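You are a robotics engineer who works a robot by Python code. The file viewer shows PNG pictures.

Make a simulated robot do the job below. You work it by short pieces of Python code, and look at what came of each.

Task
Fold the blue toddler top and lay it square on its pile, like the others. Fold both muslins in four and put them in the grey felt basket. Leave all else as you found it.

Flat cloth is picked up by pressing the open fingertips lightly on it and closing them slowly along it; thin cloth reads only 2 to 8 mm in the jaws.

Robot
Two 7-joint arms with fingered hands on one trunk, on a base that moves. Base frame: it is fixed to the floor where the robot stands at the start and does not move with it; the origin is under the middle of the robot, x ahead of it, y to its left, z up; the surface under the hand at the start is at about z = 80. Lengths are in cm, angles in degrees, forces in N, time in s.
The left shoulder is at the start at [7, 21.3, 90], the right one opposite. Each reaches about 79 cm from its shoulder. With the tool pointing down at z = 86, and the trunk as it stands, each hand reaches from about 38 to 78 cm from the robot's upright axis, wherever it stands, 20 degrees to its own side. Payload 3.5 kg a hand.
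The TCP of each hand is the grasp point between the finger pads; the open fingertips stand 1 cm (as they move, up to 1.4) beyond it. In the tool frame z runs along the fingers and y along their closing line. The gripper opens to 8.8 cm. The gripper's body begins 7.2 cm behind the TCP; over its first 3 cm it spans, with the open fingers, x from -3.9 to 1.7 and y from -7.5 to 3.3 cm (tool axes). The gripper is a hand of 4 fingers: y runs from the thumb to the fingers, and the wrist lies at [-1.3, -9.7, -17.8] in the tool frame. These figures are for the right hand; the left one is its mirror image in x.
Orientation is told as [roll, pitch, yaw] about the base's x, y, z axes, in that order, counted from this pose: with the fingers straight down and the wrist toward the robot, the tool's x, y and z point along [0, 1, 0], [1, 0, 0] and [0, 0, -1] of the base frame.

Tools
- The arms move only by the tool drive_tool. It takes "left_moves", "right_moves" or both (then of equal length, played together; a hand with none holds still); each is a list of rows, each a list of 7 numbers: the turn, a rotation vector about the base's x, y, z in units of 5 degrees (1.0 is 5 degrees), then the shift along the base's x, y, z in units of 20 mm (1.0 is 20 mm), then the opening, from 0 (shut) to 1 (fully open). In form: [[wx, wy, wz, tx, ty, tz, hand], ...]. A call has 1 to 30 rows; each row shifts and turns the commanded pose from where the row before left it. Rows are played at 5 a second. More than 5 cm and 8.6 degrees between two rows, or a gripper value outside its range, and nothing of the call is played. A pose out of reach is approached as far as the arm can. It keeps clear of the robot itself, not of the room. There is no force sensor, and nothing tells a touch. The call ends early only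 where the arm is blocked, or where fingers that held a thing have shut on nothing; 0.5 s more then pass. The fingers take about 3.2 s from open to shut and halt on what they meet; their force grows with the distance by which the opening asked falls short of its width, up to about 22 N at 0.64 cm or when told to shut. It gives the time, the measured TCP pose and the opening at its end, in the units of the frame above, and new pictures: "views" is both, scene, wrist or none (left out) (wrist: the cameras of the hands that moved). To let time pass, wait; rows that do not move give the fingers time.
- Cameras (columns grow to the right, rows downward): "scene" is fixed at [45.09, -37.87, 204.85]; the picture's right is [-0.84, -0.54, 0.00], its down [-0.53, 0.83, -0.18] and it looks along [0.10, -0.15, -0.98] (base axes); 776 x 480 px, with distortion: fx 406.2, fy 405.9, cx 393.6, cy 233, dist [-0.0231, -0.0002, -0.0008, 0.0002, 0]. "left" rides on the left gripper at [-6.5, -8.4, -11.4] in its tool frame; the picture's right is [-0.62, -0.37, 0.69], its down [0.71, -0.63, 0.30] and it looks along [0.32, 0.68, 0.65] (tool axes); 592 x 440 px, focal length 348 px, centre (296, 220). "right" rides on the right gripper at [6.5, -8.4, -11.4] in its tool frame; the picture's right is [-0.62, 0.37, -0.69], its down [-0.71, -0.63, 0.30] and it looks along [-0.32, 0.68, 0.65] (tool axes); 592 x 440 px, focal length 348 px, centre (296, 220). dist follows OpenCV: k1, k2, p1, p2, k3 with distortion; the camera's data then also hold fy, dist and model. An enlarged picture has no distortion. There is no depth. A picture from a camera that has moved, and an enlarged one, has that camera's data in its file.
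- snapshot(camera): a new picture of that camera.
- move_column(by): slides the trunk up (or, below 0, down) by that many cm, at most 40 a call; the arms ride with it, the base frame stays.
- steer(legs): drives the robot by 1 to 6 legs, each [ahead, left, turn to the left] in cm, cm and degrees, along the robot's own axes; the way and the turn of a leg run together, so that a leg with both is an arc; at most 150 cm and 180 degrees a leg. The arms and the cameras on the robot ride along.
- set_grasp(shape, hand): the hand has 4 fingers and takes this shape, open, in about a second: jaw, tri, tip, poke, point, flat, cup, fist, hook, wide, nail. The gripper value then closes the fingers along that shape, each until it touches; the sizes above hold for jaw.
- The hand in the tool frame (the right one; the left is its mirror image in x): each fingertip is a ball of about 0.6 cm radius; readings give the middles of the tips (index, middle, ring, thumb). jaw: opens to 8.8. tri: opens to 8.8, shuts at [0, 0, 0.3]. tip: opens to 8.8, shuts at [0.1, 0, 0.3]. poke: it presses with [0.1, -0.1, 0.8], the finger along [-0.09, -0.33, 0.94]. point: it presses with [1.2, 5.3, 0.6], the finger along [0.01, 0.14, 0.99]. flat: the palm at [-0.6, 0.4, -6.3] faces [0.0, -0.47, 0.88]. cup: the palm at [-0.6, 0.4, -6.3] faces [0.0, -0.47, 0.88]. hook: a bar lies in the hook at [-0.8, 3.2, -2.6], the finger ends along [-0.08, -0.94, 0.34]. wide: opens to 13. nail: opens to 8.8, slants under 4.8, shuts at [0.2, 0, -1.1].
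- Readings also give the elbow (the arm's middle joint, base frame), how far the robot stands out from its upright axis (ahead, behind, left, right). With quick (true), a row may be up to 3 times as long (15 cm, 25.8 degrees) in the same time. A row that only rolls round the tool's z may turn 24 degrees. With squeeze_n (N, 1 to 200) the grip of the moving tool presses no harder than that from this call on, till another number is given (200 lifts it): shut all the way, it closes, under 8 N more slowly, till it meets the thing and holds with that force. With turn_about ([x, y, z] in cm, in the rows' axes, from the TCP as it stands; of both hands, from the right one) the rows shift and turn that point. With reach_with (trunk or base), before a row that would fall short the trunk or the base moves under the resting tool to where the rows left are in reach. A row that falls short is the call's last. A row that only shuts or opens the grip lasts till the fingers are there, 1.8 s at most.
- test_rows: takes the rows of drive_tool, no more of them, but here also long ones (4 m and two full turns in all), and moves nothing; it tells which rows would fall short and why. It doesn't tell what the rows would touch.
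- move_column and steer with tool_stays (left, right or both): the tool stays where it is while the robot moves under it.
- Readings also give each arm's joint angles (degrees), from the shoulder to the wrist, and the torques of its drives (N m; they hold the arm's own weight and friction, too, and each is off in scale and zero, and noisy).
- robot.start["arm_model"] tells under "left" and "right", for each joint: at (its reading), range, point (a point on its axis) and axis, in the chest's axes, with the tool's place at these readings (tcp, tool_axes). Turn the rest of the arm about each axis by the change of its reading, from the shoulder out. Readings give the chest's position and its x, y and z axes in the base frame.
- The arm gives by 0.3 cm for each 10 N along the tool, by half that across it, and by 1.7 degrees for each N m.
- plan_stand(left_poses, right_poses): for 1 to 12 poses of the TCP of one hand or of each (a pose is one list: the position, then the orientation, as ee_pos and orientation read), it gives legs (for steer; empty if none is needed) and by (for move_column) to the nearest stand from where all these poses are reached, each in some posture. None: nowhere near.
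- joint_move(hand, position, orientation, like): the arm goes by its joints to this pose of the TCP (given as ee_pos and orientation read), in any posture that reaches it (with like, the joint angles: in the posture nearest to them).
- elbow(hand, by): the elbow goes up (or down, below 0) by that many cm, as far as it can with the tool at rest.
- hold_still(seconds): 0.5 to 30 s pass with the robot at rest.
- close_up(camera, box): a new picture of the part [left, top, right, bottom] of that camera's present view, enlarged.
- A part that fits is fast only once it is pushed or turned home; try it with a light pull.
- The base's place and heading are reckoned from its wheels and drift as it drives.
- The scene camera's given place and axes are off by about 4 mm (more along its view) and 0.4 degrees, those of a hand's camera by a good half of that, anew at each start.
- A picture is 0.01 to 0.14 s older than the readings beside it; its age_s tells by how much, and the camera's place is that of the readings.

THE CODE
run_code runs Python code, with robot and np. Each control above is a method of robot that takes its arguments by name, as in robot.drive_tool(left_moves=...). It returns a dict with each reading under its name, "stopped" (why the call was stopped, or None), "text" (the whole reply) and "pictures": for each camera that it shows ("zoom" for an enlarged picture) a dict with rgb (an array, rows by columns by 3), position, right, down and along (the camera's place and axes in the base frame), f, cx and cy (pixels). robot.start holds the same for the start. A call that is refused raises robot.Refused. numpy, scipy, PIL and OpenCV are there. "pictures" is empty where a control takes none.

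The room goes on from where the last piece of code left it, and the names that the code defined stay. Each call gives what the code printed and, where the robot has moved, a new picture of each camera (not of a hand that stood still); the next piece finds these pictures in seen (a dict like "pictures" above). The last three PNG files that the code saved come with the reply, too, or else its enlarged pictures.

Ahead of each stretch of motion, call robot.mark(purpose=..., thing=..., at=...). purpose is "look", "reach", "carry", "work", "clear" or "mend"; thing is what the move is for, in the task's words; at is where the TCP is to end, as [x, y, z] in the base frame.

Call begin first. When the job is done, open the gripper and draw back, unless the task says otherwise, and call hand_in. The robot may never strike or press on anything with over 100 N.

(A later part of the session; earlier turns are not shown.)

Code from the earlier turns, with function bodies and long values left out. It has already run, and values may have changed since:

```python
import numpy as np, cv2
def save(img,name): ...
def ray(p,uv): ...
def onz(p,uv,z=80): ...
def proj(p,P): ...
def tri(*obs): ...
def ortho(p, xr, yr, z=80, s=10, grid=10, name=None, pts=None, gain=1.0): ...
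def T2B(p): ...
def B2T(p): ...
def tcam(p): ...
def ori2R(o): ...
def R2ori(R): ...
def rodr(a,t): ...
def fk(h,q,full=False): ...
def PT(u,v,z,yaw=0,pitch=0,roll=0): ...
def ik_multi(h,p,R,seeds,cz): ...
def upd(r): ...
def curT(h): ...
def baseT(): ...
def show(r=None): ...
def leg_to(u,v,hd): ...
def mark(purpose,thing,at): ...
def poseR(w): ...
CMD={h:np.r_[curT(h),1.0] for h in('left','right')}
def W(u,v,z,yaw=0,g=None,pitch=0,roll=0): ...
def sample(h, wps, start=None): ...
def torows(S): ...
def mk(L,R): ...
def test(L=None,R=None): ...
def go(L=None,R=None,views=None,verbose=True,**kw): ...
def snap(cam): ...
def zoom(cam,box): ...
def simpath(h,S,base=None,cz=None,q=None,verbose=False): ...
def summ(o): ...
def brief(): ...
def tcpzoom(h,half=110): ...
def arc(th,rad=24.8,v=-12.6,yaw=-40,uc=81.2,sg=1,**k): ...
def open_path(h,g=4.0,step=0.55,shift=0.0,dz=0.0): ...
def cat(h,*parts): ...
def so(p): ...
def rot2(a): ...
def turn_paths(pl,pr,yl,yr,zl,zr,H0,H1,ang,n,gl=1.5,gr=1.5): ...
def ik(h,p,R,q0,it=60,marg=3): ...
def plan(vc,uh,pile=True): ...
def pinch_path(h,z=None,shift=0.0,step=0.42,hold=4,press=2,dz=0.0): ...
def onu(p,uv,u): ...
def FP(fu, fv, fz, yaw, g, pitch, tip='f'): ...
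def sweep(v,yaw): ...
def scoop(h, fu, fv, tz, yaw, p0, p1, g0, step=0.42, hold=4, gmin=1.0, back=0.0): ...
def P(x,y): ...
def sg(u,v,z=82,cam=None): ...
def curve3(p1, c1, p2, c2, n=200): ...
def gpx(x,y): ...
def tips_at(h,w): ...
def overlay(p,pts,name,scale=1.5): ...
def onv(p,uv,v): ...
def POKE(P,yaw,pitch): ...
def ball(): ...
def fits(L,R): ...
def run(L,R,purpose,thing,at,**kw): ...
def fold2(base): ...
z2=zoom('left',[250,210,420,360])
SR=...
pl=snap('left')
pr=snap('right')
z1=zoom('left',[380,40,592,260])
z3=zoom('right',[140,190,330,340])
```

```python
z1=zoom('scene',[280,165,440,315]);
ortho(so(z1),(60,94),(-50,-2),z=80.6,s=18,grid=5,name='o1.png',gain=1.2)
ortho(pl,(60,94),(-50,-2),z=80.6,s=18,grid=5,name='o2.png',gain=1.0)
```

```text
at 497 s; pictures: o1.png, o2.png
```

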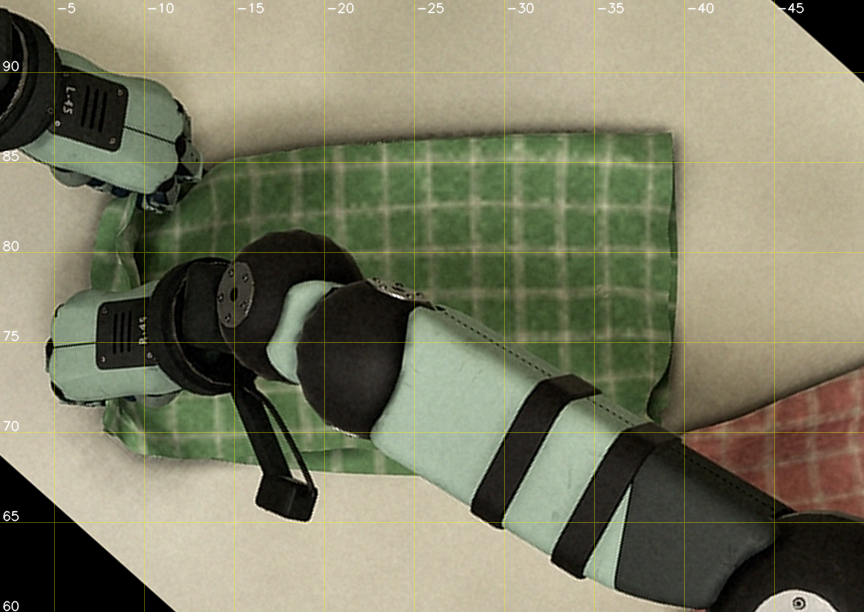

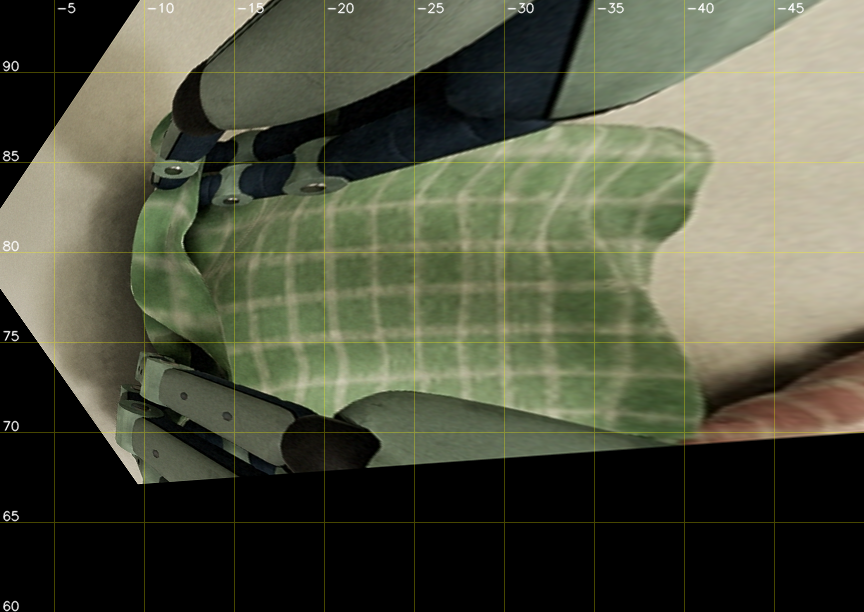

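```python
L=[(4,W(83,-14.5,89.5,-95,pitch=-3)),(4,W(83.1,-22.5,91.5,-90,pitch=-3)),(4,W(83.2,-31,88,-87,pitch=0)),(4,W(83.3,-35.8,84,-86,pitch=0))]
R=[(4,W(71.6,-14.5,89.5,89)),(4,W(71.7,-22.5,91.5,89,pitch=-8)),(4,W(71.8,-31,88,89,pitch=-18)),(4,W(71.9,-35.8,84,89,pitch=-25))]
run(L,R,'work','green muslin',[83.3,-36,83.3])
ps=snap('scene'); pl=snap('left'); pr=snap('right')
z1=zoom('scene',[300,160,450,290]);
ortho(so(z1),(60,94),(-50,-12),z=81,s=18,grid=5,name='o1.png',gain=1.2)
```

```text
left_moves 16 max step cm 2.5 deg 1.4
right_moves 16 max step cm 2.5 deg 2.7
every row is in reach
left fingertips at the last pose, as now bent (base frame): [[69.9, -57.5, 83.6], [71.3, -57.8, 83.6], [72.9, -57.7, 83.8], [70.7, -56.5, 83.8]]
right fingertips at the last pose, as now bent (base frame): [[59.6, -52.6, 84.1], [60.8, -53.1, 84.0], [62.2, -53.9, 84.0], [59.5, -54.0, 83.7]]
t 501.1 base [ 23.  -30.7  -0.1] chest z 109.73
  left [ 83.34 -35.74  83.89 -86.2    0.1    0.2 ] gap 0.57 q [101.1, -3.8, 35.4, 46.4, -2.8, -47.4, -75.5] tau [17.29, 1.68, 2.3, -6.05, -0.53, 0.32, 0.07] elb [ 59. -13. 113.]
     tips [[-0.55, 0.82, 0.25], [0.9, 0.81, 0.35], [2.39, 0.39, 0.14], [-0.02, -0.35, 0.14]]
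  right [ 71.99 -35.69  83.88  89.3  -24.9    0.2 ] gap 0.8 q [88.6, 43.4, 70.6, 92.5, 15.9, -33.9, -113.9] tau [17.07, 0.21, 5.64, 0.41, -1.09, -0.25, 0.03] elb [ 53. -70. 108.]
     tips [[0.49, 0.93, 0.33], [-1.06, 0.88, 0.3], [-2.37, 0.57, 0.09], [0.13, -0.29, -0.04]]
  err left [ 0.04  0.06 -0.11 -0.2   0.1   0.2 ]
  err right [ 0.09  0.11 -0.12  0.3   0.1   0.2 ]
at 501 s; pictures: scene, right, left, o1.png
```

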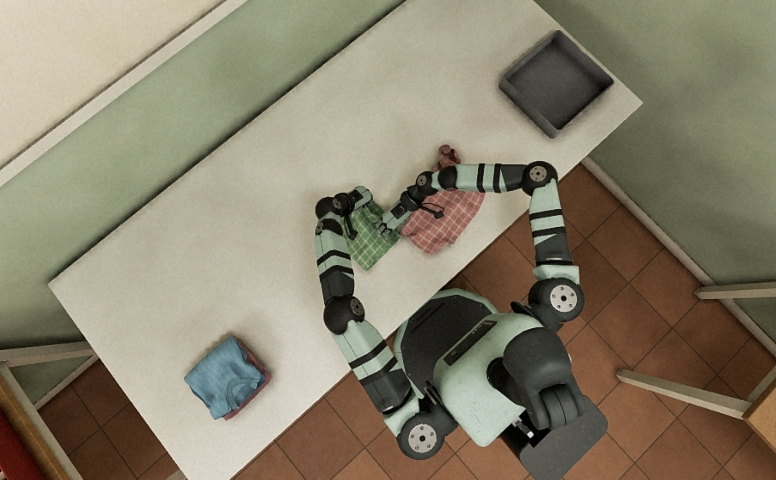

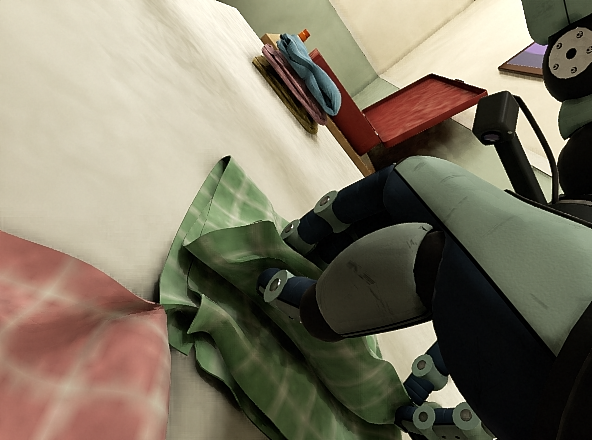

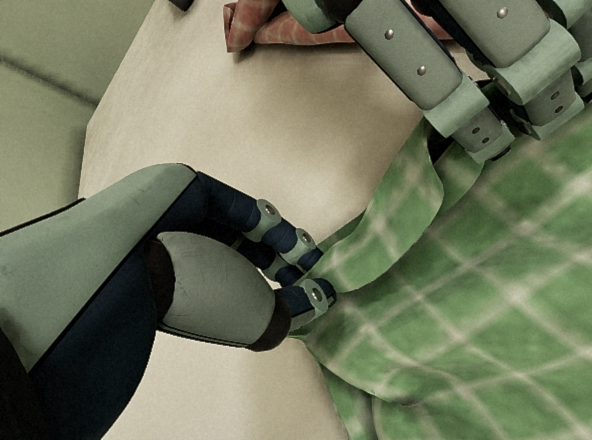

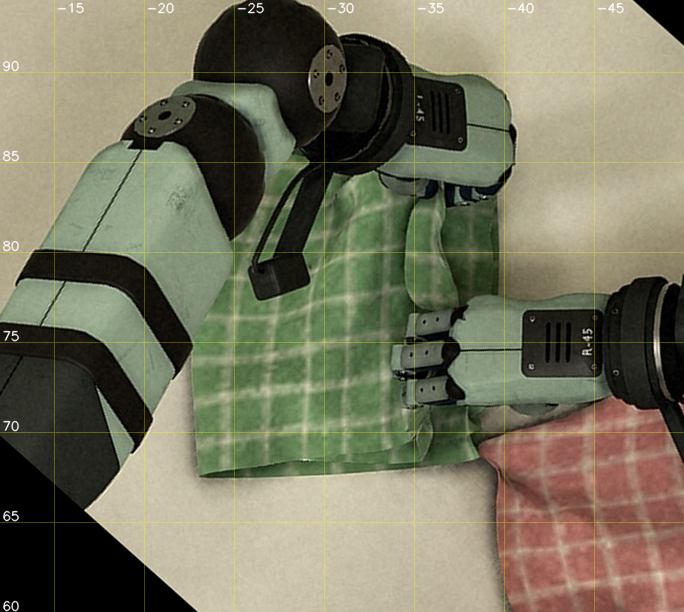

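```python
SL=cat('left',[(2,W(83.4,-36,82.8,-86))],lambda:open_path('left',g=3.0,step=0.55,shift=0.4),[(6,W(83.4,-42.5,82.4,-86,g=3.2)),(5,W(84,-44,90,-75,g=3.6))])
SR=cat('right',[(2,W(71.9,-36,83.1,89,pitch=-18))],[(5,W(71.9,-36.5,82.9,89,g=3.0,pitch=-5)),(6,W(72.3,-42.5,82.7,89,g=3.2,pitch=5)),(5,W(71,-50,92,75,g=3.6))])
print(len(SL),len(SR))
run(SL,SR,'clear','green muslin',[84,-44,90],verbose=False)
ps=snap('scene'); pl=snap('left'); pr=snap('right')
```

```text
19 19
left_moves 18 max step cm 2.3 deg 3.3
right_moves 18 max step cm 3.4 deg 4.4
every row is in reach
left fingertips at the last pose, as now bent (base frame): [[68.5, -65.7, 89.6], [70.0, -65.8, 89.6], [71.5, -65.4, 89.8], [69.1, -64.6, 89.8]]
right fingertips at the last pose, as now bent (base frame): [[55.1, -66.1, 91.6], [56.3, -66.9, 91.6], [57.3, -67.9, 91.8], [54.7, -67.4, 91.9]]
at 505 s; pictures: scene, right, left
```

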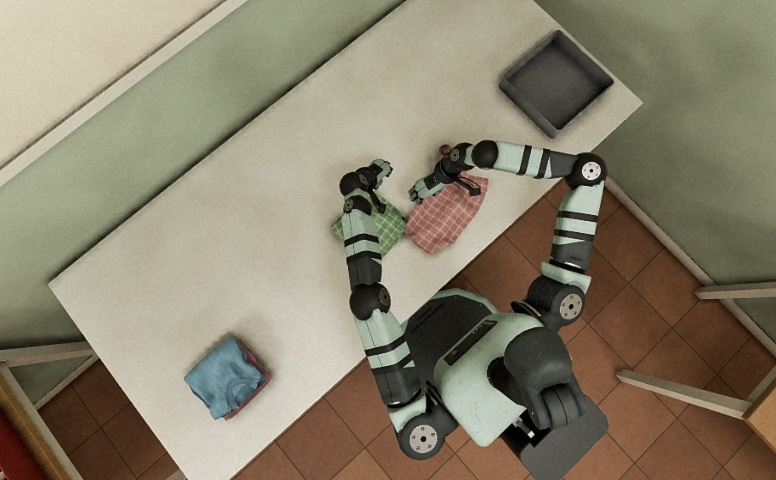

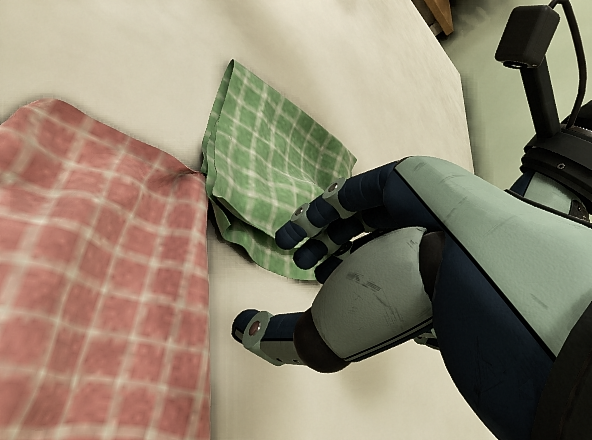

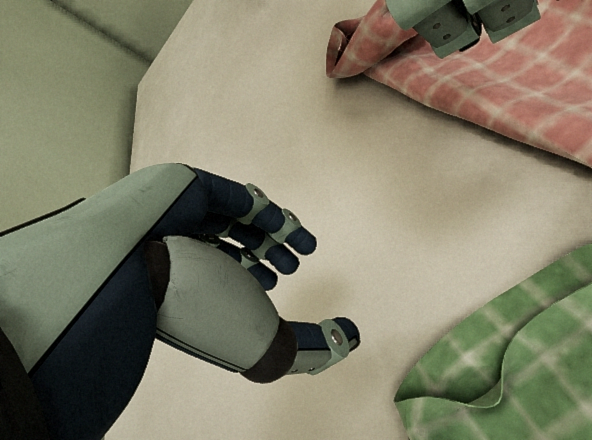

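```python
z1=zoom('right',[180,45,380,295]); save(z1['rgb'],'z1.png')
z2=zoom('left',[380,230,592,440]); save(z2['rgb'],'z2.png')
ortho(pr,(60,94),(-50,-14),z=81.5,s=18,grid=5,name='o1.png',gain=1.0)
```

```text
at 505 s; pictures: z1.png, z2.png, o1.png
```

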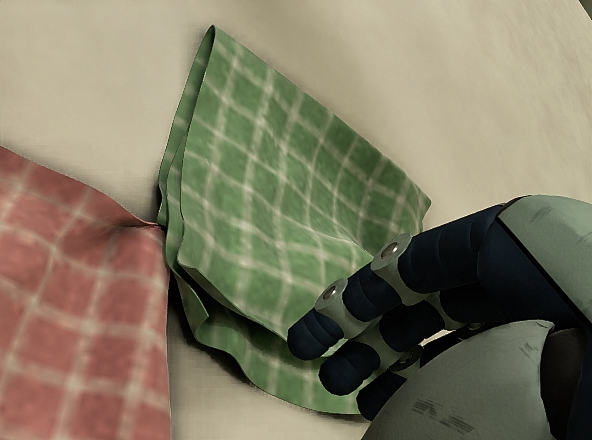

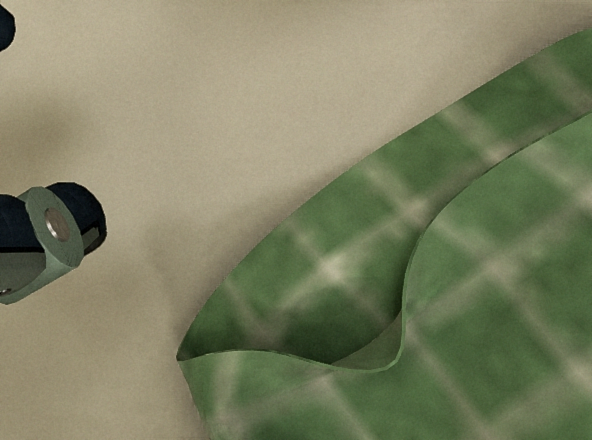

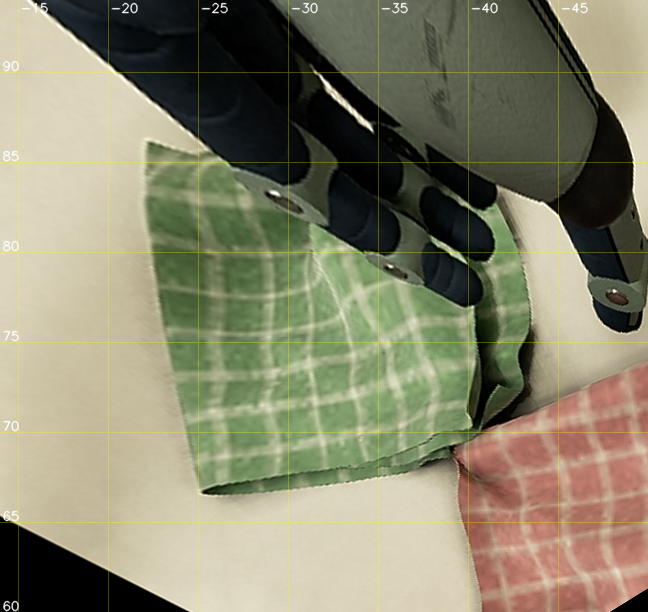

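```python
L=[(8,W(66,-30,99,-20,g=3.8))]; R=[(8,W(66,-54,100,45,g=4.2))]
run(L,R,'reach','red muslin',[66,-57,99],verbose=False)
lg=leg_to(24,-57,0); print(lg)
r=upd(robot.steer(legs=[lg])); print(r['stopped'],baseT())
for h in CMD: CMD[h][:6]=curT(h)
ps=snap('scene'); pl=snap('left'); pr=snap('right')
z1=zoom('scene',[315,125,505,285]);
ortho(so(z1),(52,92),(-78,-16),z=80.8,s=15,grid=5,name='o1.png',gain=1.2)
```

```text
TOO FAST
[1.1, -26.3, 0.1]
None [ 24.20065091 -57.18864831  -0.3       ]
at 508 s; pictures: scene, right, left, o1.png
```

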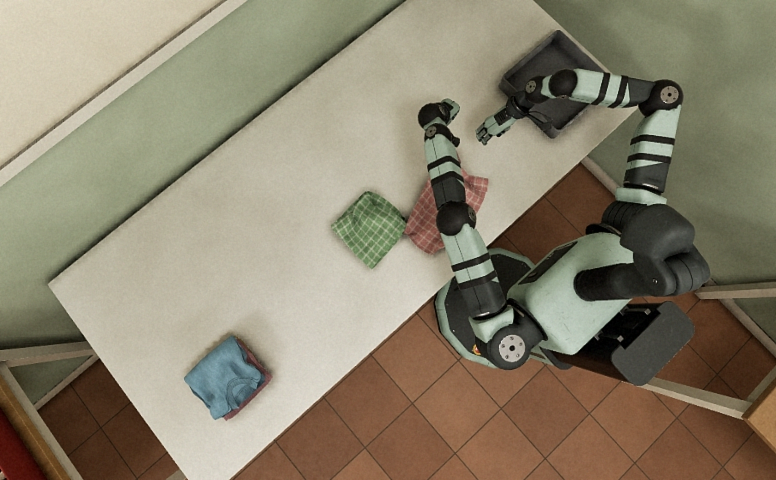

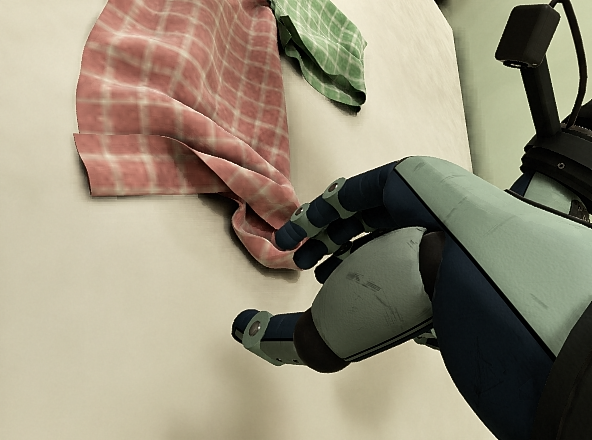

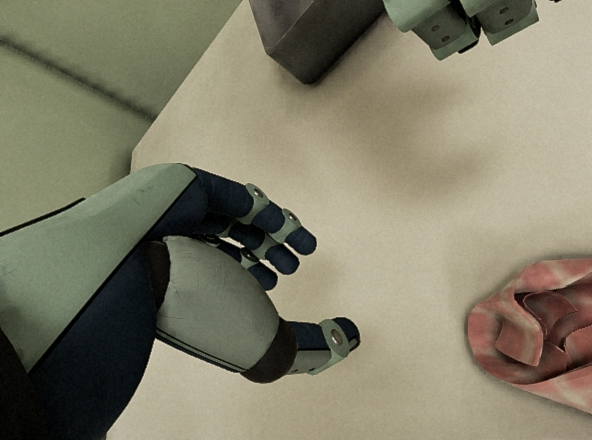

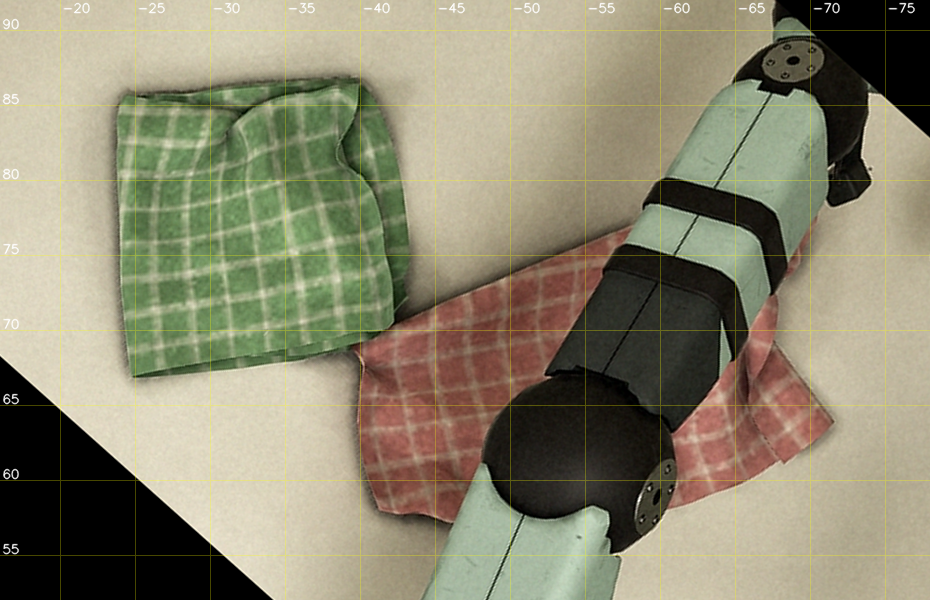

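```python
for h in CMD: CMD[h][:6]=curT(h)
z1=zoom('right',[55,60,335,280]); save(z1['rgb'],'z1.png')
z2=zoom('left',[450,240,592,420]); save(z2['rgb'],'z2.png')
z3=zoom('scene',[455,160,505,215]); save(z3['rgb'],'z3.png')
print(CMD, onz(pr,(90,195),80.3), onz(pr,(75,133),80.8))
```

```text
{'left': array([ 85.23875518, -70.7228578 ,  89.91      , -75.4       ,   0.3       ,   0.2       ,   0.40909091]), 'right': array([ 72.14427758, -76.59036632,  91.84      ,  74.9       ,  -0.1       ,   0.2       ,   0.40909091])} [ 64.6269198  -71.51438828  80.3       ] [ 61.9067746  -68.54246244  80.8       ]
at 508 s; pictures: z1.png, z2.png, z3.png
```

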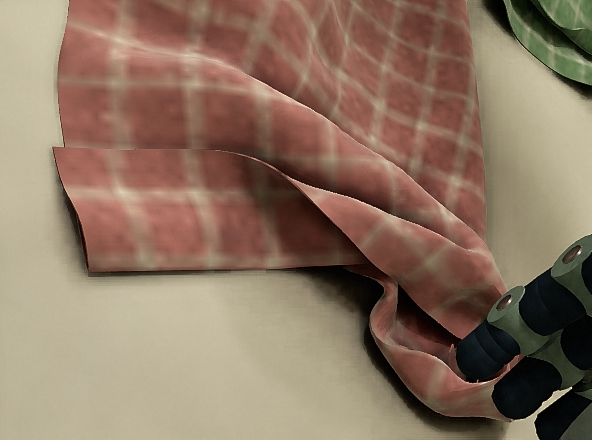

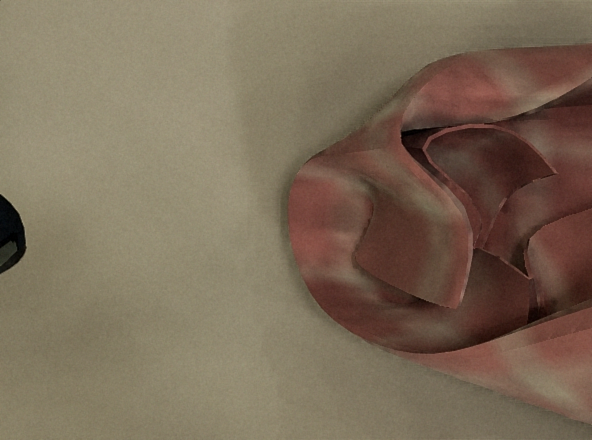

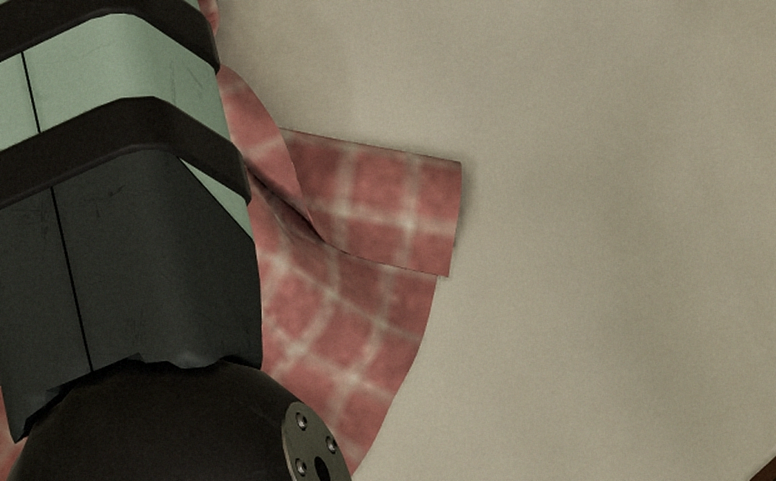

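```python
L=[(10,W(63,-63,87,-50,g=1.3))]; R=[(10,W(79,-79,97,55,g=4.0))]
r=run(L,R,'reach','red muslin',[63,-65,81.5])
ps=snap('scene'); pl=snap('left'); pr=snap('right')
z1=zoom('left',[280,60,540,320]); save(z1['rgb'],'z1.png')
```

```text
left_moves 10 max step cm 3.5 deg 3.8
right_moves 10 max step cm 1.3 deg 2.9
every row is in reach
left fingertips at the last pose, as now bent (base frame): [[44.2, -80.0, 86.7], [45.4, -79.4, 86.7], [46.7, -78.8, 86.9], [42.6, -75.4, 86.8]]
right fingertips at the last pose, as now bent (base frame): [[56.3, -95.5, 96.7], [57.2, -96.7, 96.7], [58.1, -97.6, 97.0], [53.0, -98.9, 96.8]]
t 511.1 base [ 24.2 -57.2  -0.3] chest z 109.87
  left [ 62.91 -62.99  86.98 -50.2   -0.1    0.  ] gap 1.23 q [129.0, 4.4, 50.3, 124.5, 23.7, 18.4, -27.8] tau [11.05, 2.51, 3.14, -3.62, -0.25, 0.66, 0.12] elb [ 56. -36. 127.]
     tips [[-0.48, 0.91, 0.2], [0.98, 1.01, 0.17], [2.27, 1.26, -0.04], [-0.12, -0.43, 0.06]]
  right [ 79.03 -79.06  97.    55.1   -0.2    0.2 ] gap 4.05 q [121.1, 49.9, 64.3, 90.2, 49.2, -27.0, -93.2] tau [16.43, -2.05, 5.51, -1.91, -0.83, -0.01, 0.01] elb [ 50. -99. 120.]
     tips [[0.55, 2.6, 0.35], [-0.94, 2.57, 0.3], [-2.32, 2.66, 0.03], [0.01, -2.6, 0.25]]
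  err left [-0.09  0.01 -0.02 -0.2  -0.1   0.  ]
  err right [ 0.03 -0.06  0.    0.1  -0.2   0.2 ]
at 511 s; pictures: scene, right, left, z1.png
```

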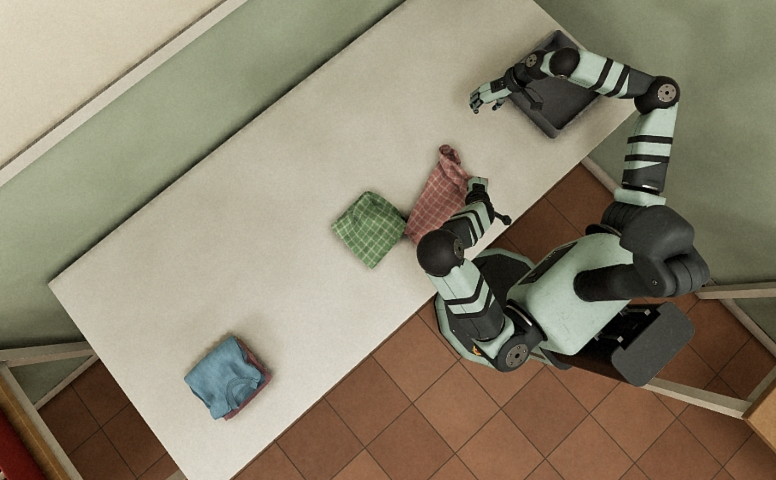

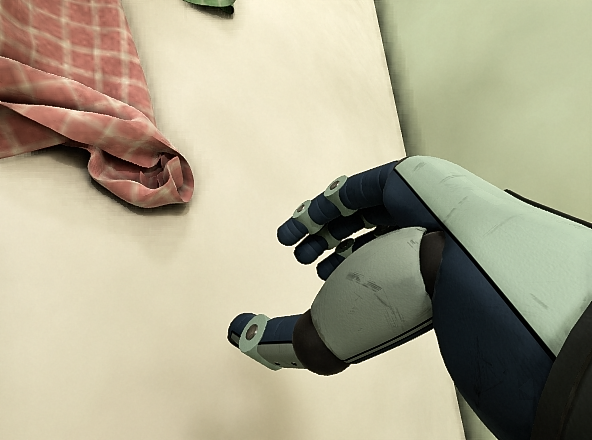

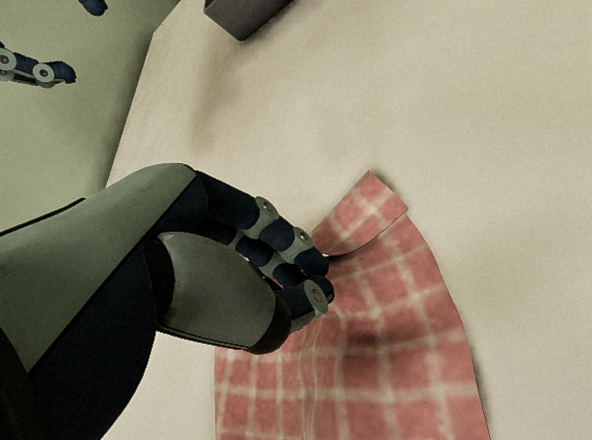

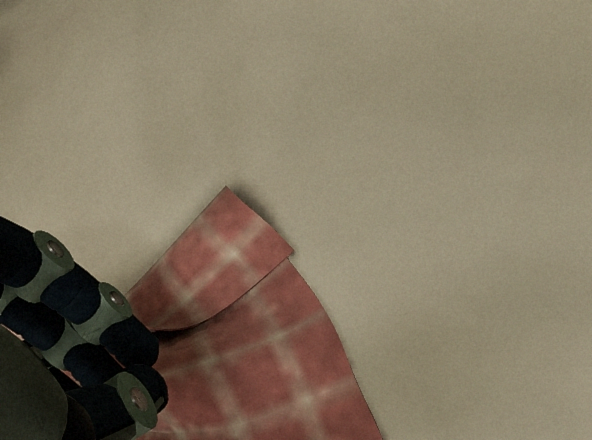

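```python
S=cat('left',[(3,W(61.9,-64.6,82.5,-50)),(2,W(61.9,-64.9,81.35,-50)),(4,W(65,-68.8,81.35,-50)),(5,W(69,-73.8,81.25,-50)),(4,W(67,-74,87,-35,g=3.6))])
r=run(S,None,'work','red muslin',[69,-73.8,81.3])
ps=snap('scene'); pl=snap('left'); pr=snap('right')
```

```text
left_moves 18 max step cm 2.2 deg 5.2
every row is in reach
left fingertips at the last pose, as now bent (base frame): [[44.7, -90.2, 86.8], [45.9, -89.5, 86.8], [47.2, -88.8, 87.0], [44.2, -89.0, 87.0]]
t 515.2 base [ 24.2 -57.2  -0.3] chest z 109.9
  left [ 66.88 -74.    86.99 -35.    -0.2    0.2 ] gap 3.4 q [122.0, -15.8, 60.9, 97.4, 42.4, 11.1, -9.1] tau [11.91, 4.67, 3.48, -4.73, 0.05, 0.61, 0.08] elb [ 56. -46. 123.]
     tips [[-0.52, 2.38, 0.34], [0.98, 2.22, 0.27], [2.38, 2.43, 0.03], [0.0, -2.39, 0.32]]
  right [ 79.04 -79.05  96.99  55.1   -0.1    0.2 ] gap 4.05 q [121.0, 49.9, 64.3, 90.2, 49.2, -26.9, -93.1] tau [16.53, -2.22, 5.52, -1.68, -0.82, 0.03, 0.0] elb [ 50. -99. 120.]
     tips [[0.55, 2.6, 0.35], [-0.94, 2.57, 0.3], [-2.32, 2.66, 0.03], [0.01, -2.6, 0.25]]
  err left [-0.12  0.   -0.01  0.   -0.2   0.2 ]
at 515 s; pictures: scene, left
```

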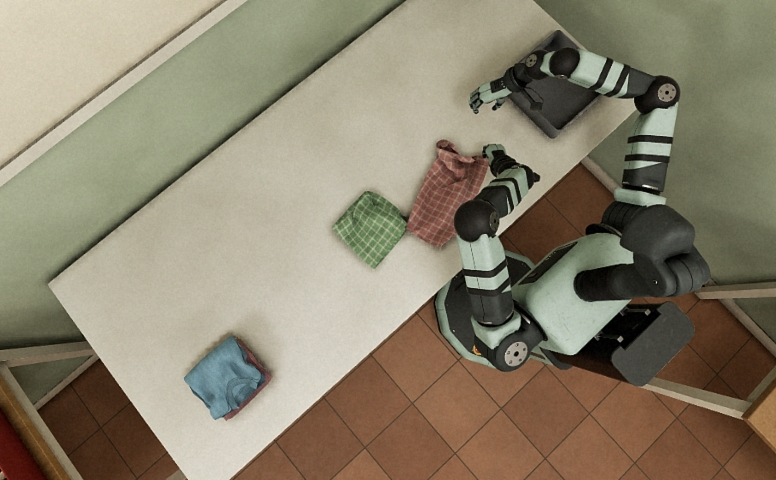

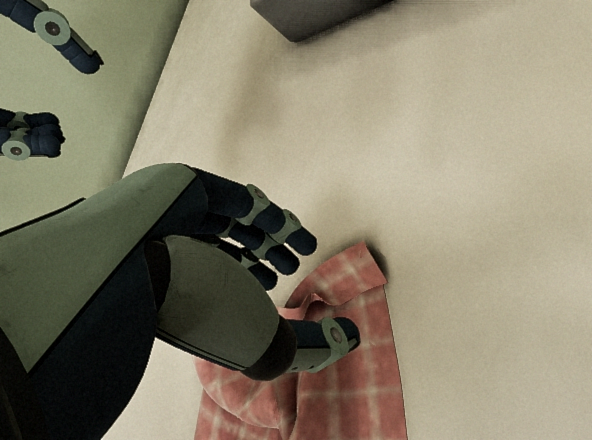

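```python
z1=zoom('left',[260,210,420,350]); save(z1['rgb'],'z1.png')
z2=zoom('right',[0,60,260,250]); save(z2['rgb'],'z2.png')
z3=zoom('scene',[420,125,505,200]); save(z3['rgb'],'z3.png')
```

```text
at 515 s; pictures: z1.png, z2.png, z3.png
```

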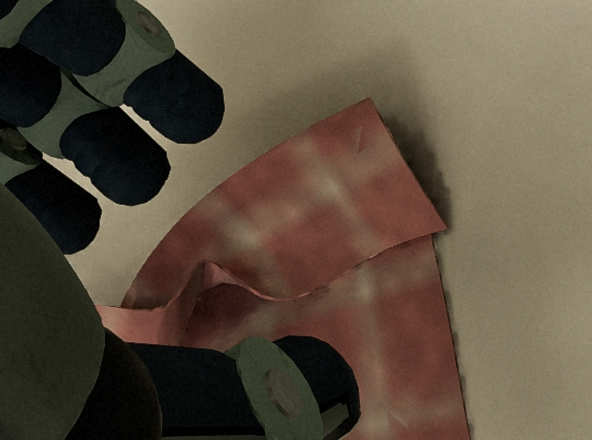

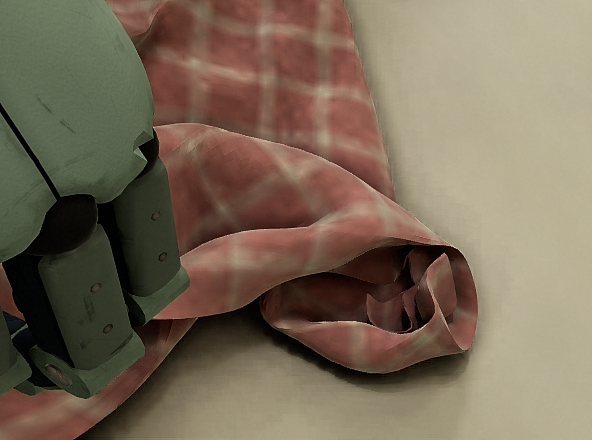

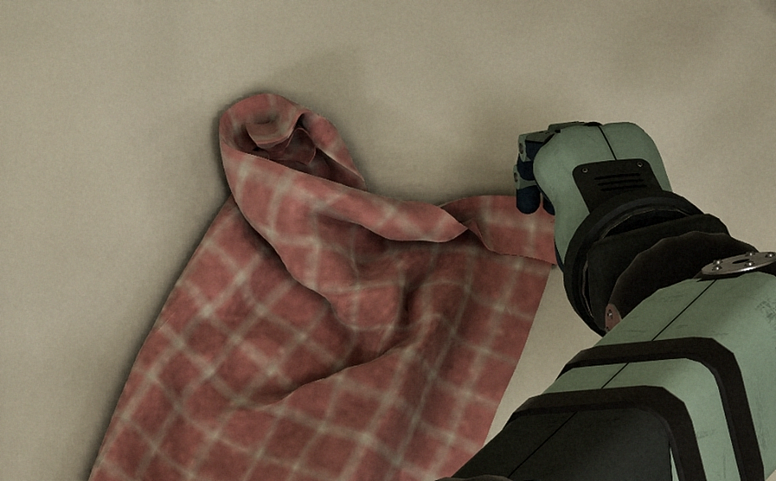

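```python
for uv in [(445,228),(372,98),(290,298),(180,222),(470,438),(205,262)]: print(uv,onz(z1,uv,80.6).round(1))
ortho(pl,(60,80),(-82,-60),z=80.6,s=30,grid=2,name='o1.png',gain=1.1)
```

```text
(445, 228) [ 67.4 -75.2  80.6]
(372, 98) [ 69.8 -77.3  80.6]
(290, 298) [ 70.4 -73.1  80.6]
(180, 222) [ 74.  -73.8  80.6]
(470, 438) [ 65.9 -72.   80.6]
(205, 262) [ 72.9 -73.1  80.6]
at 515 s; pictures: o1.png
```

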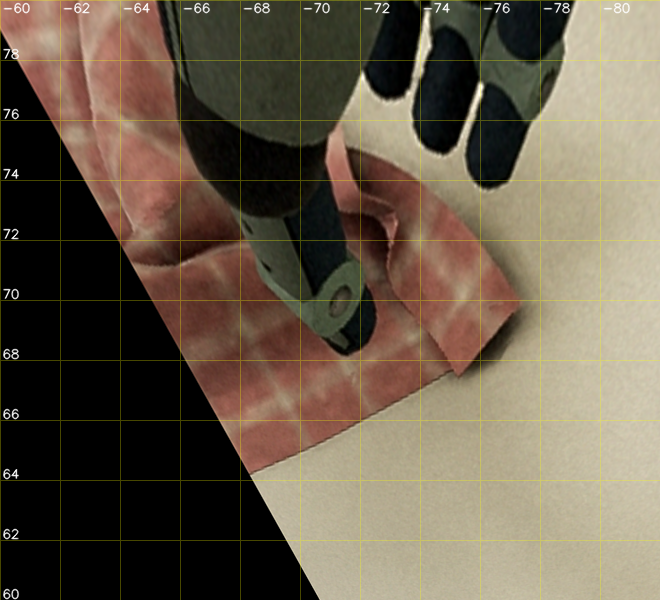

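```python
n=np.array([0.64,-0.77]); th=np.array([68.3,-73.0]); c0=th+n*1.1
S=cat('left',[(5,W(c0[0],c0[1],83,-50,g=1.0)),(3,W(c0[0],c0[1],81.05,-50,g=1.0))],lambda:open_path('left',g=7.6,step=0.5,shift=1.0,dz=-0.15),[(2,W(np.nan,np.nan,np.nan,-50)),(4,W(70,-76,87,-40,g=6))])
print(S[-7].round(2),len(S))
r=run(S,None,'work','red muslin',[71,-76.4,81])
ps=snap('scene'); pl=snap('left'); pr=snap('right')
```

```text
[ 71.13 -76.37  80.9  -50.     0.     0.     0.86] 28
left_moves 27 max step cm 2.1 deg 4.4
every row is in reach
left fingertips at the last pose, as now bent (base frame): [[47.8, -94.3, 86.7], [48.9, -93.4, 86.7], [50.1, -92.7, 86.9], [45.5, -90.0, 86.7]]
t 521.0 base [ 24.2 -57.2  -0.3] chest z 109.86
  left [ 69.83 -76.06  87.03 -40.2   -0.1    0.  ] gap 6.15 q [116.8, -15.6, 61.3, 86.9, 39.8, 6.8, -22.4] tau [12.82, 4.08, 4.0, -4.63, -0.15, 0.58, 0.05] elb [ 57. -46. 121.]
     tips [[-0.43, 3.58, 0.27], [0.91, 3.96, 0.34], [2.29, 3.67, 0.01], [-0.11, -3.58, 0.3]]
  right [ 79.03 -79.07  97.    55.1   -0.2    0.2 ] gap 4.05 q [121.1, 49.9, 64.3, 90.3, 49.2, -26.9, -93.1] tau [16.35, -2.5, 5.47, -1.8, -0.82, 0.03, 0.03] elb [ 50. -99. 120.]
     tips [[0.55, 2.6, 0.35], [-0.94, 2.57, 0.3], [-2.32, 2.66, 0.03], [0.01, -2.6, 0.25]]
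  err left [-0.17 -0.06  0.03 -0.2  -0.1   0.  ]
at 521 s; pictures: scene, left
```

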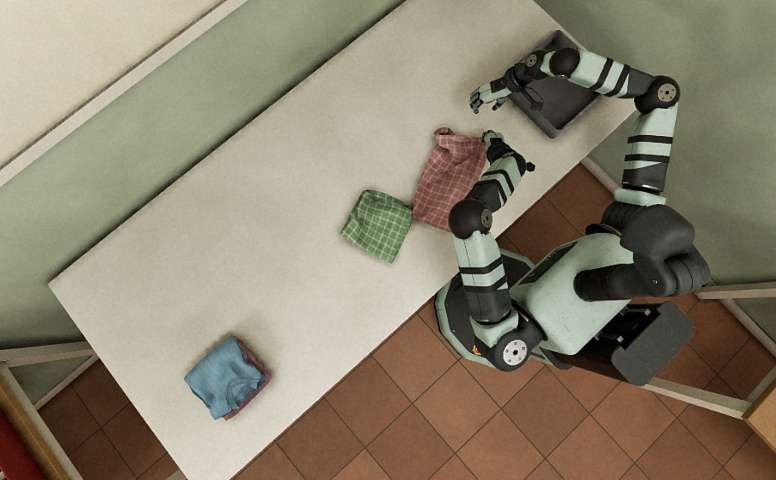

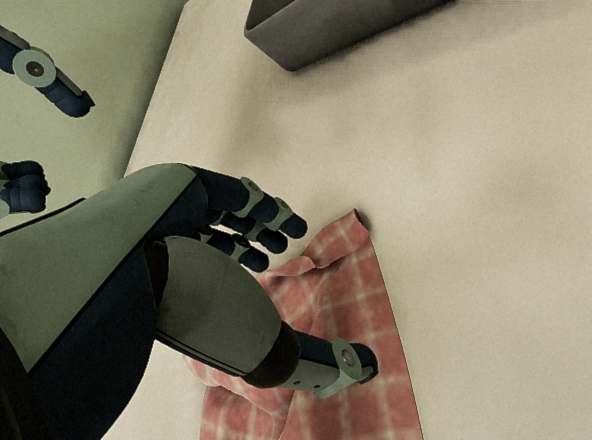

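```python
z1=zoom('left',[250,185,410,325]); save(z1['rgb'],'z1.png')
z2=zoom('right',[0,60,260,250]); save(z2['rgb'],'z2.png')
z3=zoom('scene',[325,115,505,275]); ortho(so(z3),(56,94),(-84,-22),z=80.8,s=15,grid=5,name='o1.png',gain=1.2)
```

```text
at 521 s; pictures: z1.png, z2.png, o1.png
```

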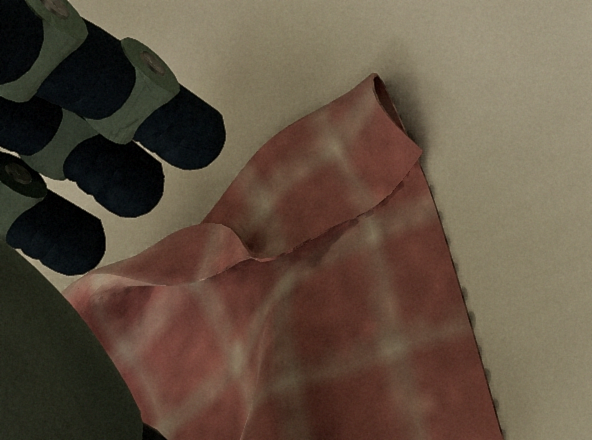

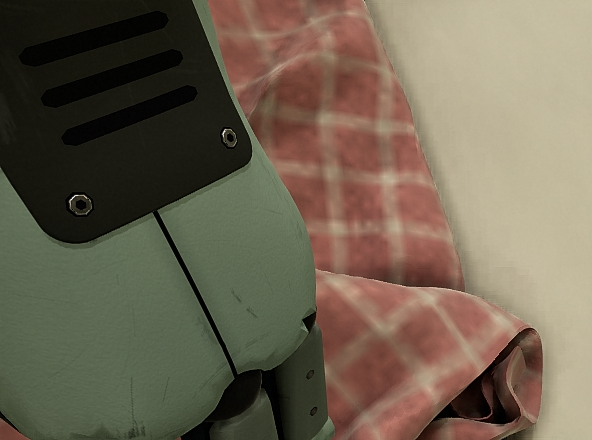

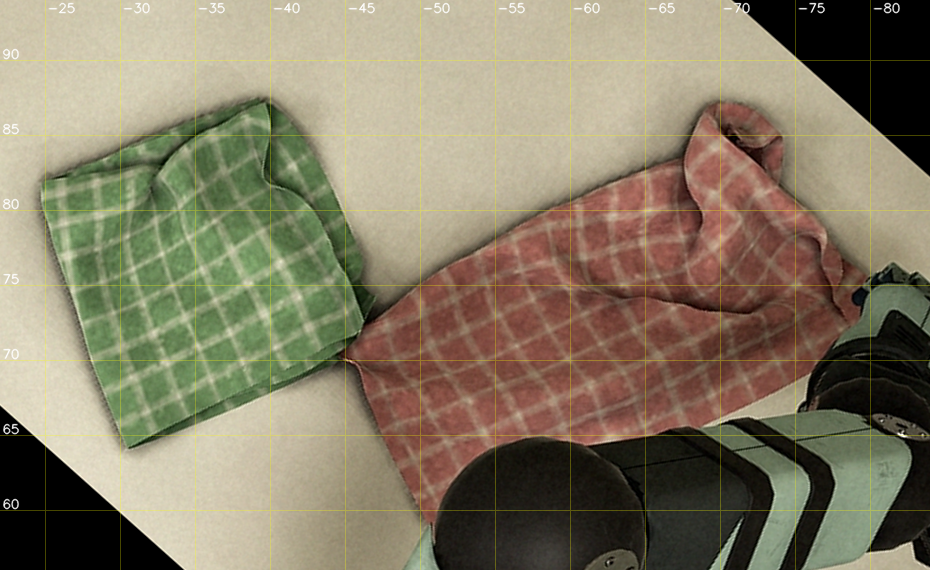

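```python
for uv in [(420,150),(375,75),(250,258),(280,135),(205,220),(500,438)]: print(uv,onz(z1,uv,80.7).round(1))
ortho(pl,(64,84),(-88,-66),z=80.6,s=30,grid=2,name='o1.png',gain=1.1)
for yw in (-25,-45):
    t=test([(5,W(74.3,-80,83,yw,g=5)),(3,W(74.3,-80,80.8,yw,g=5))],None); print(yw,'short' in t['text'])
```

```text
(420, 150) [ 72.1 -80.2  80.7]
(375, 75) [ 73.6 -81.8  80.7]
(250, 258) [ 75.9 -77.6  80.7]
(280, 135) [ 75.9 -80.4  80.7]
(205, 220) [ 77.6 -78.3  80.7]
(500, 438) [ 69.3 -75.2  80.7]
left_moves 8 max step cm 2.0 deg 4.4
every row is in reach
left fingertips at the last pose, as now bent (base frame): [[52.3, -99.7, 80.5], [53.5, -98.9, 80.5], [54.2, -97.7, 80.8], [47.2, -94.7, 80.5]]
-25 False
left_moves 8 max step cm 2.0 deg 1.5
every row is in reach
left fingertips at the last pose, as now bent (base frame): [[51.2, -100.3, 80.5], [52.6, -100.0, 80.5], [53.7, -99.1, 80.8], [48.2, -93.9, 80.5]]
-45 False
at 521 s; pictures: scene, o1.png
```

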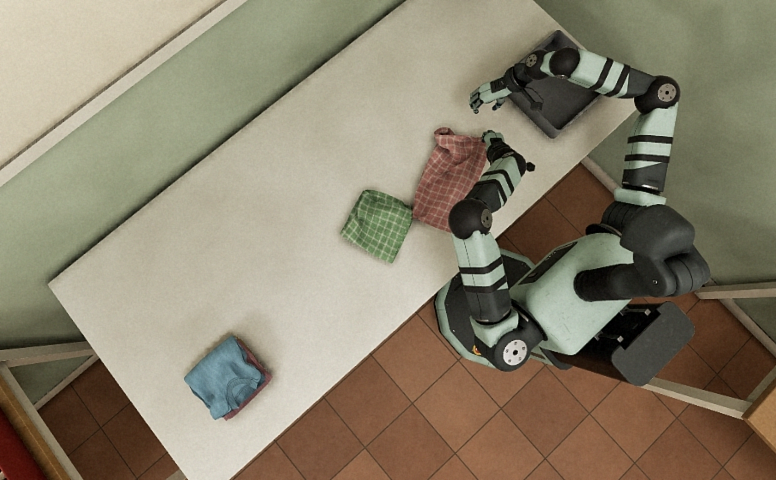

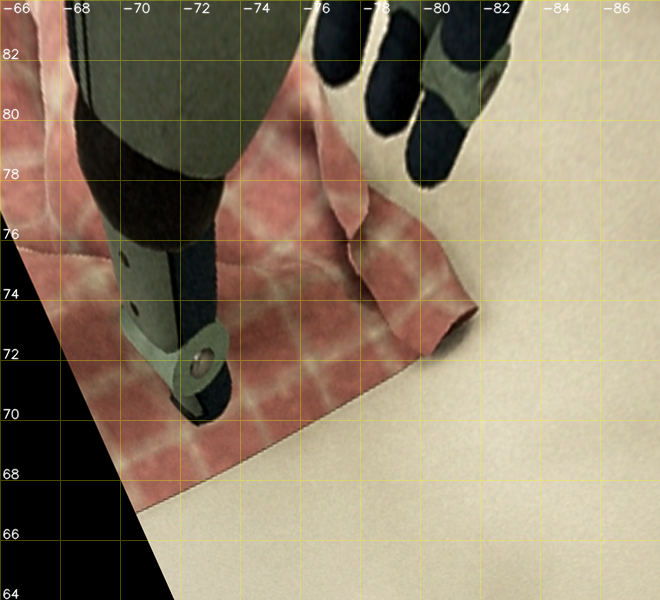

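```python
SL=cat('left',[(5,W(74.3,-79.7,82.5,-37,g=3.9)),(2,W(74.3,-79.7,80.8,-37,g=3.9))],lambda:pinch_path('left',shift=-0.8,hold=4),[(4,W(72.5,-77,85,-40))])
SR=cat('right',[(7,W(86,-84,99,55,g=4.5))])
r=run(SL,SR,'reach','red muslin',[74.3,-79.7,80.8],squeeze_n=11)
pl=snap('left'); z1=tcpzoom('left',90); save(z1['rgb'],'z1.png')
```

```text
left_moves 24 max step cm 2.0 deg 1.0
right_moves 24 max step cm 1.9 deg 0.0
every row is in reach
left fingertips at the last pose, as now bent (base frame): [[50.6, -96.8, 84.7], [52.0, -96.4, 84.7], [53.0, -95.4, 85.0], [47.0, -90.7, 84.7]]
right fingertips at the last pose, as now bent (base frame): [[61.9, -102.1, 98.7], [62.8, -103.1, 98.7], [63.7, -104.2, 99.0], [58.2, -105.7, 98.8]]
t 526.3 base [ 24.2 -57.2  -0.3] chest z 109.76
  left [ 72.35 -77.01  84.98 -40.     0.     0.1 ] gap 0.65 q [105.4, -14.8, 67.7, 76.5, 45.9, 10.0, -35.2] tau [13.82, 3.14, 4.71, -3.94, -0.27, 0.52, 0.1] elb [ 58. -46. 116.]
     tips [[-0.52, 0.65, 0.3], [1.08, 0.91, 0.23], [2.31, 0.4, 0.09], [0.02, -0.36, 0.03]]
  right [ 86.08 -84.11  99.04  55.1   -0.1    0.3 ] gap 4.38 q [119.1, 36.4, 56.0, 57.6, 48.9, -46.2, -105.5] tau [19.42, -1.77, 4.32, -2.49, -0.67, -0.03, 0.04] elb [ 54. -94. 121.]
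     tips [[0.47, 2.74, 0.29], [-0.89, 2.84, 0.27], [-2.32, 2.74, 0.03], [-0.04, -2.85, 0.22]]
  err left [-0.15 -0.01 -0.02 -0.    0.    0.1 ]
  err right [ 0.08 -0.11  0.04  0.1  -0.1   0.3 ]
at 526 s; pictures: scene, right, left, z1.png
```

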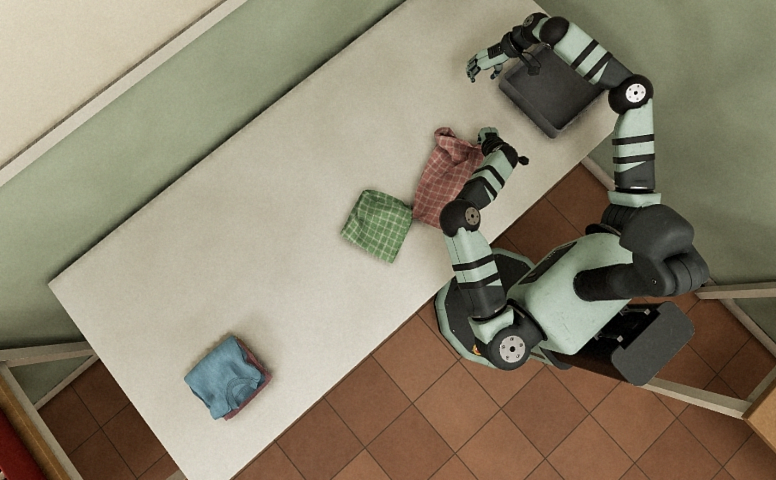

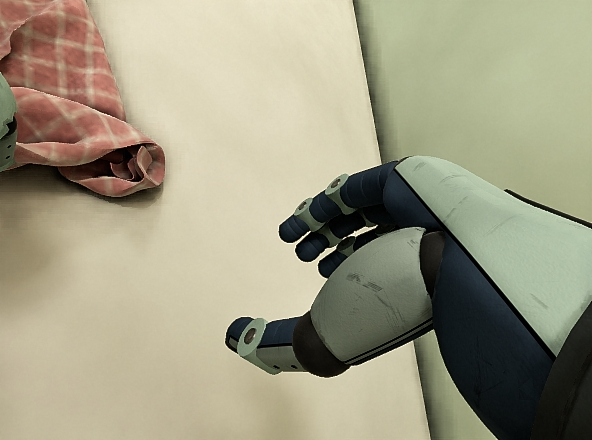

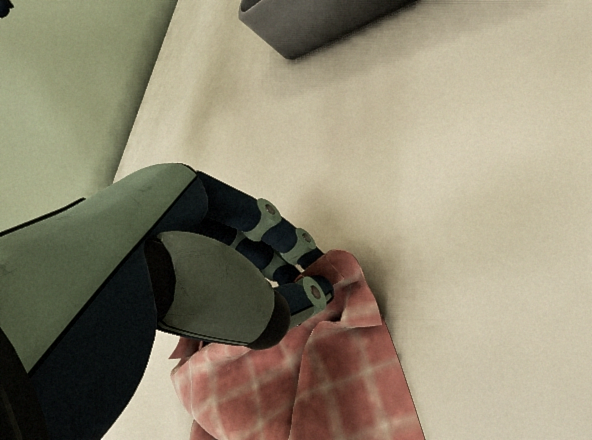

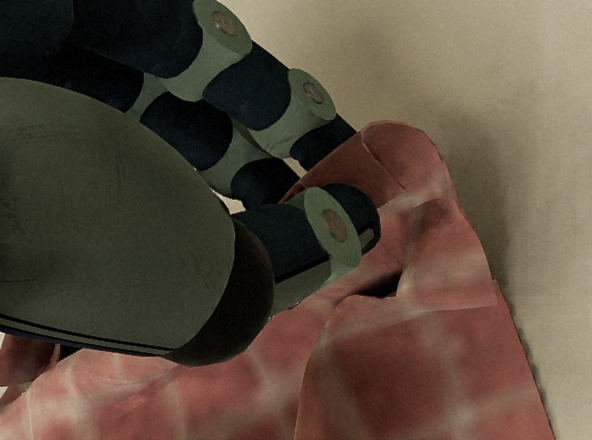

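```python
L=[(12,W(71,-55,114,-70,pitch=-10))]; R=[(12,W(75,-76,95,35,g=5,roll=20))]
r=run(L,R,'work','red muslin',[71,-55,114])
ps=snap('scene'); pl=snap('left'); pr=snap('right')
z1=zoom('scene',[370,130,500,260]); save(z1['rgb'],'z1.png')
```

```text
left_moves 12 max step cm 4.5 deg 3.9
right_moves 12 max step cm 1.8 deg 3.5
every row is in reach
left fingertips at the last pose, as now bent (base frame): [[52.9, -72.9, 113.8], [54.5, -72.9, 114.0], [55.8, -72.3, 114.0], [53.5, -71.8, 114.0]]
right fingertips at the last pose, as now bent (base frame): [[54.2, -91.9, 94.9], [54.6, -93.2, 94.4], [55.1, -94.5, 94.2], [49.1, -94.3, 94.8]]
t 529.2 base [ 24.2 -57.2  -0.3] chest z 109.91
  left [ 70.92 -55.03 114.03 -70.1  -10.2    0.  ] gap 0.65 q [134.1, 36.3, 79.2, 98.7, 44.4, -33.7, -69.3] tau [12.0, -0.73, 5.16, -5.0, -0.69, 0.45, 0.14] elb [ 50. -21. 127.]
     tips [[-0.49, 0.72, 0.27], [1.08, 0.91, 0.23], [2.27, 0.25, 0.07], [0.02, -0.36, 0.03]]
  right [ 74.99 -75.95  94.97  35.2    0.1   19.8 ] gap 4.83 q [112.0, 58.1, 74.0, 101.0, 48.6, -20.9, -65.4] tau [15.13, -1.34, 5.71, -1.23, -0.95, -0.07, -0.04] elb [  48. -102.  116.]
     tips [[0.53, 2.97, 0.28], [-0.83, 3.03, 0.24], [-2.31, 3.01, -0.06], [-0.01, -3.08, 0.23]]
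  err left [-0.08 -0.03  0.03 -0.1  -0.2   0.  ]
  err right [-0.01  0.05 -0.03  0.2   0.1  -0.2 ]
at 531 s; pictures: scene, right, left, z1.png
```

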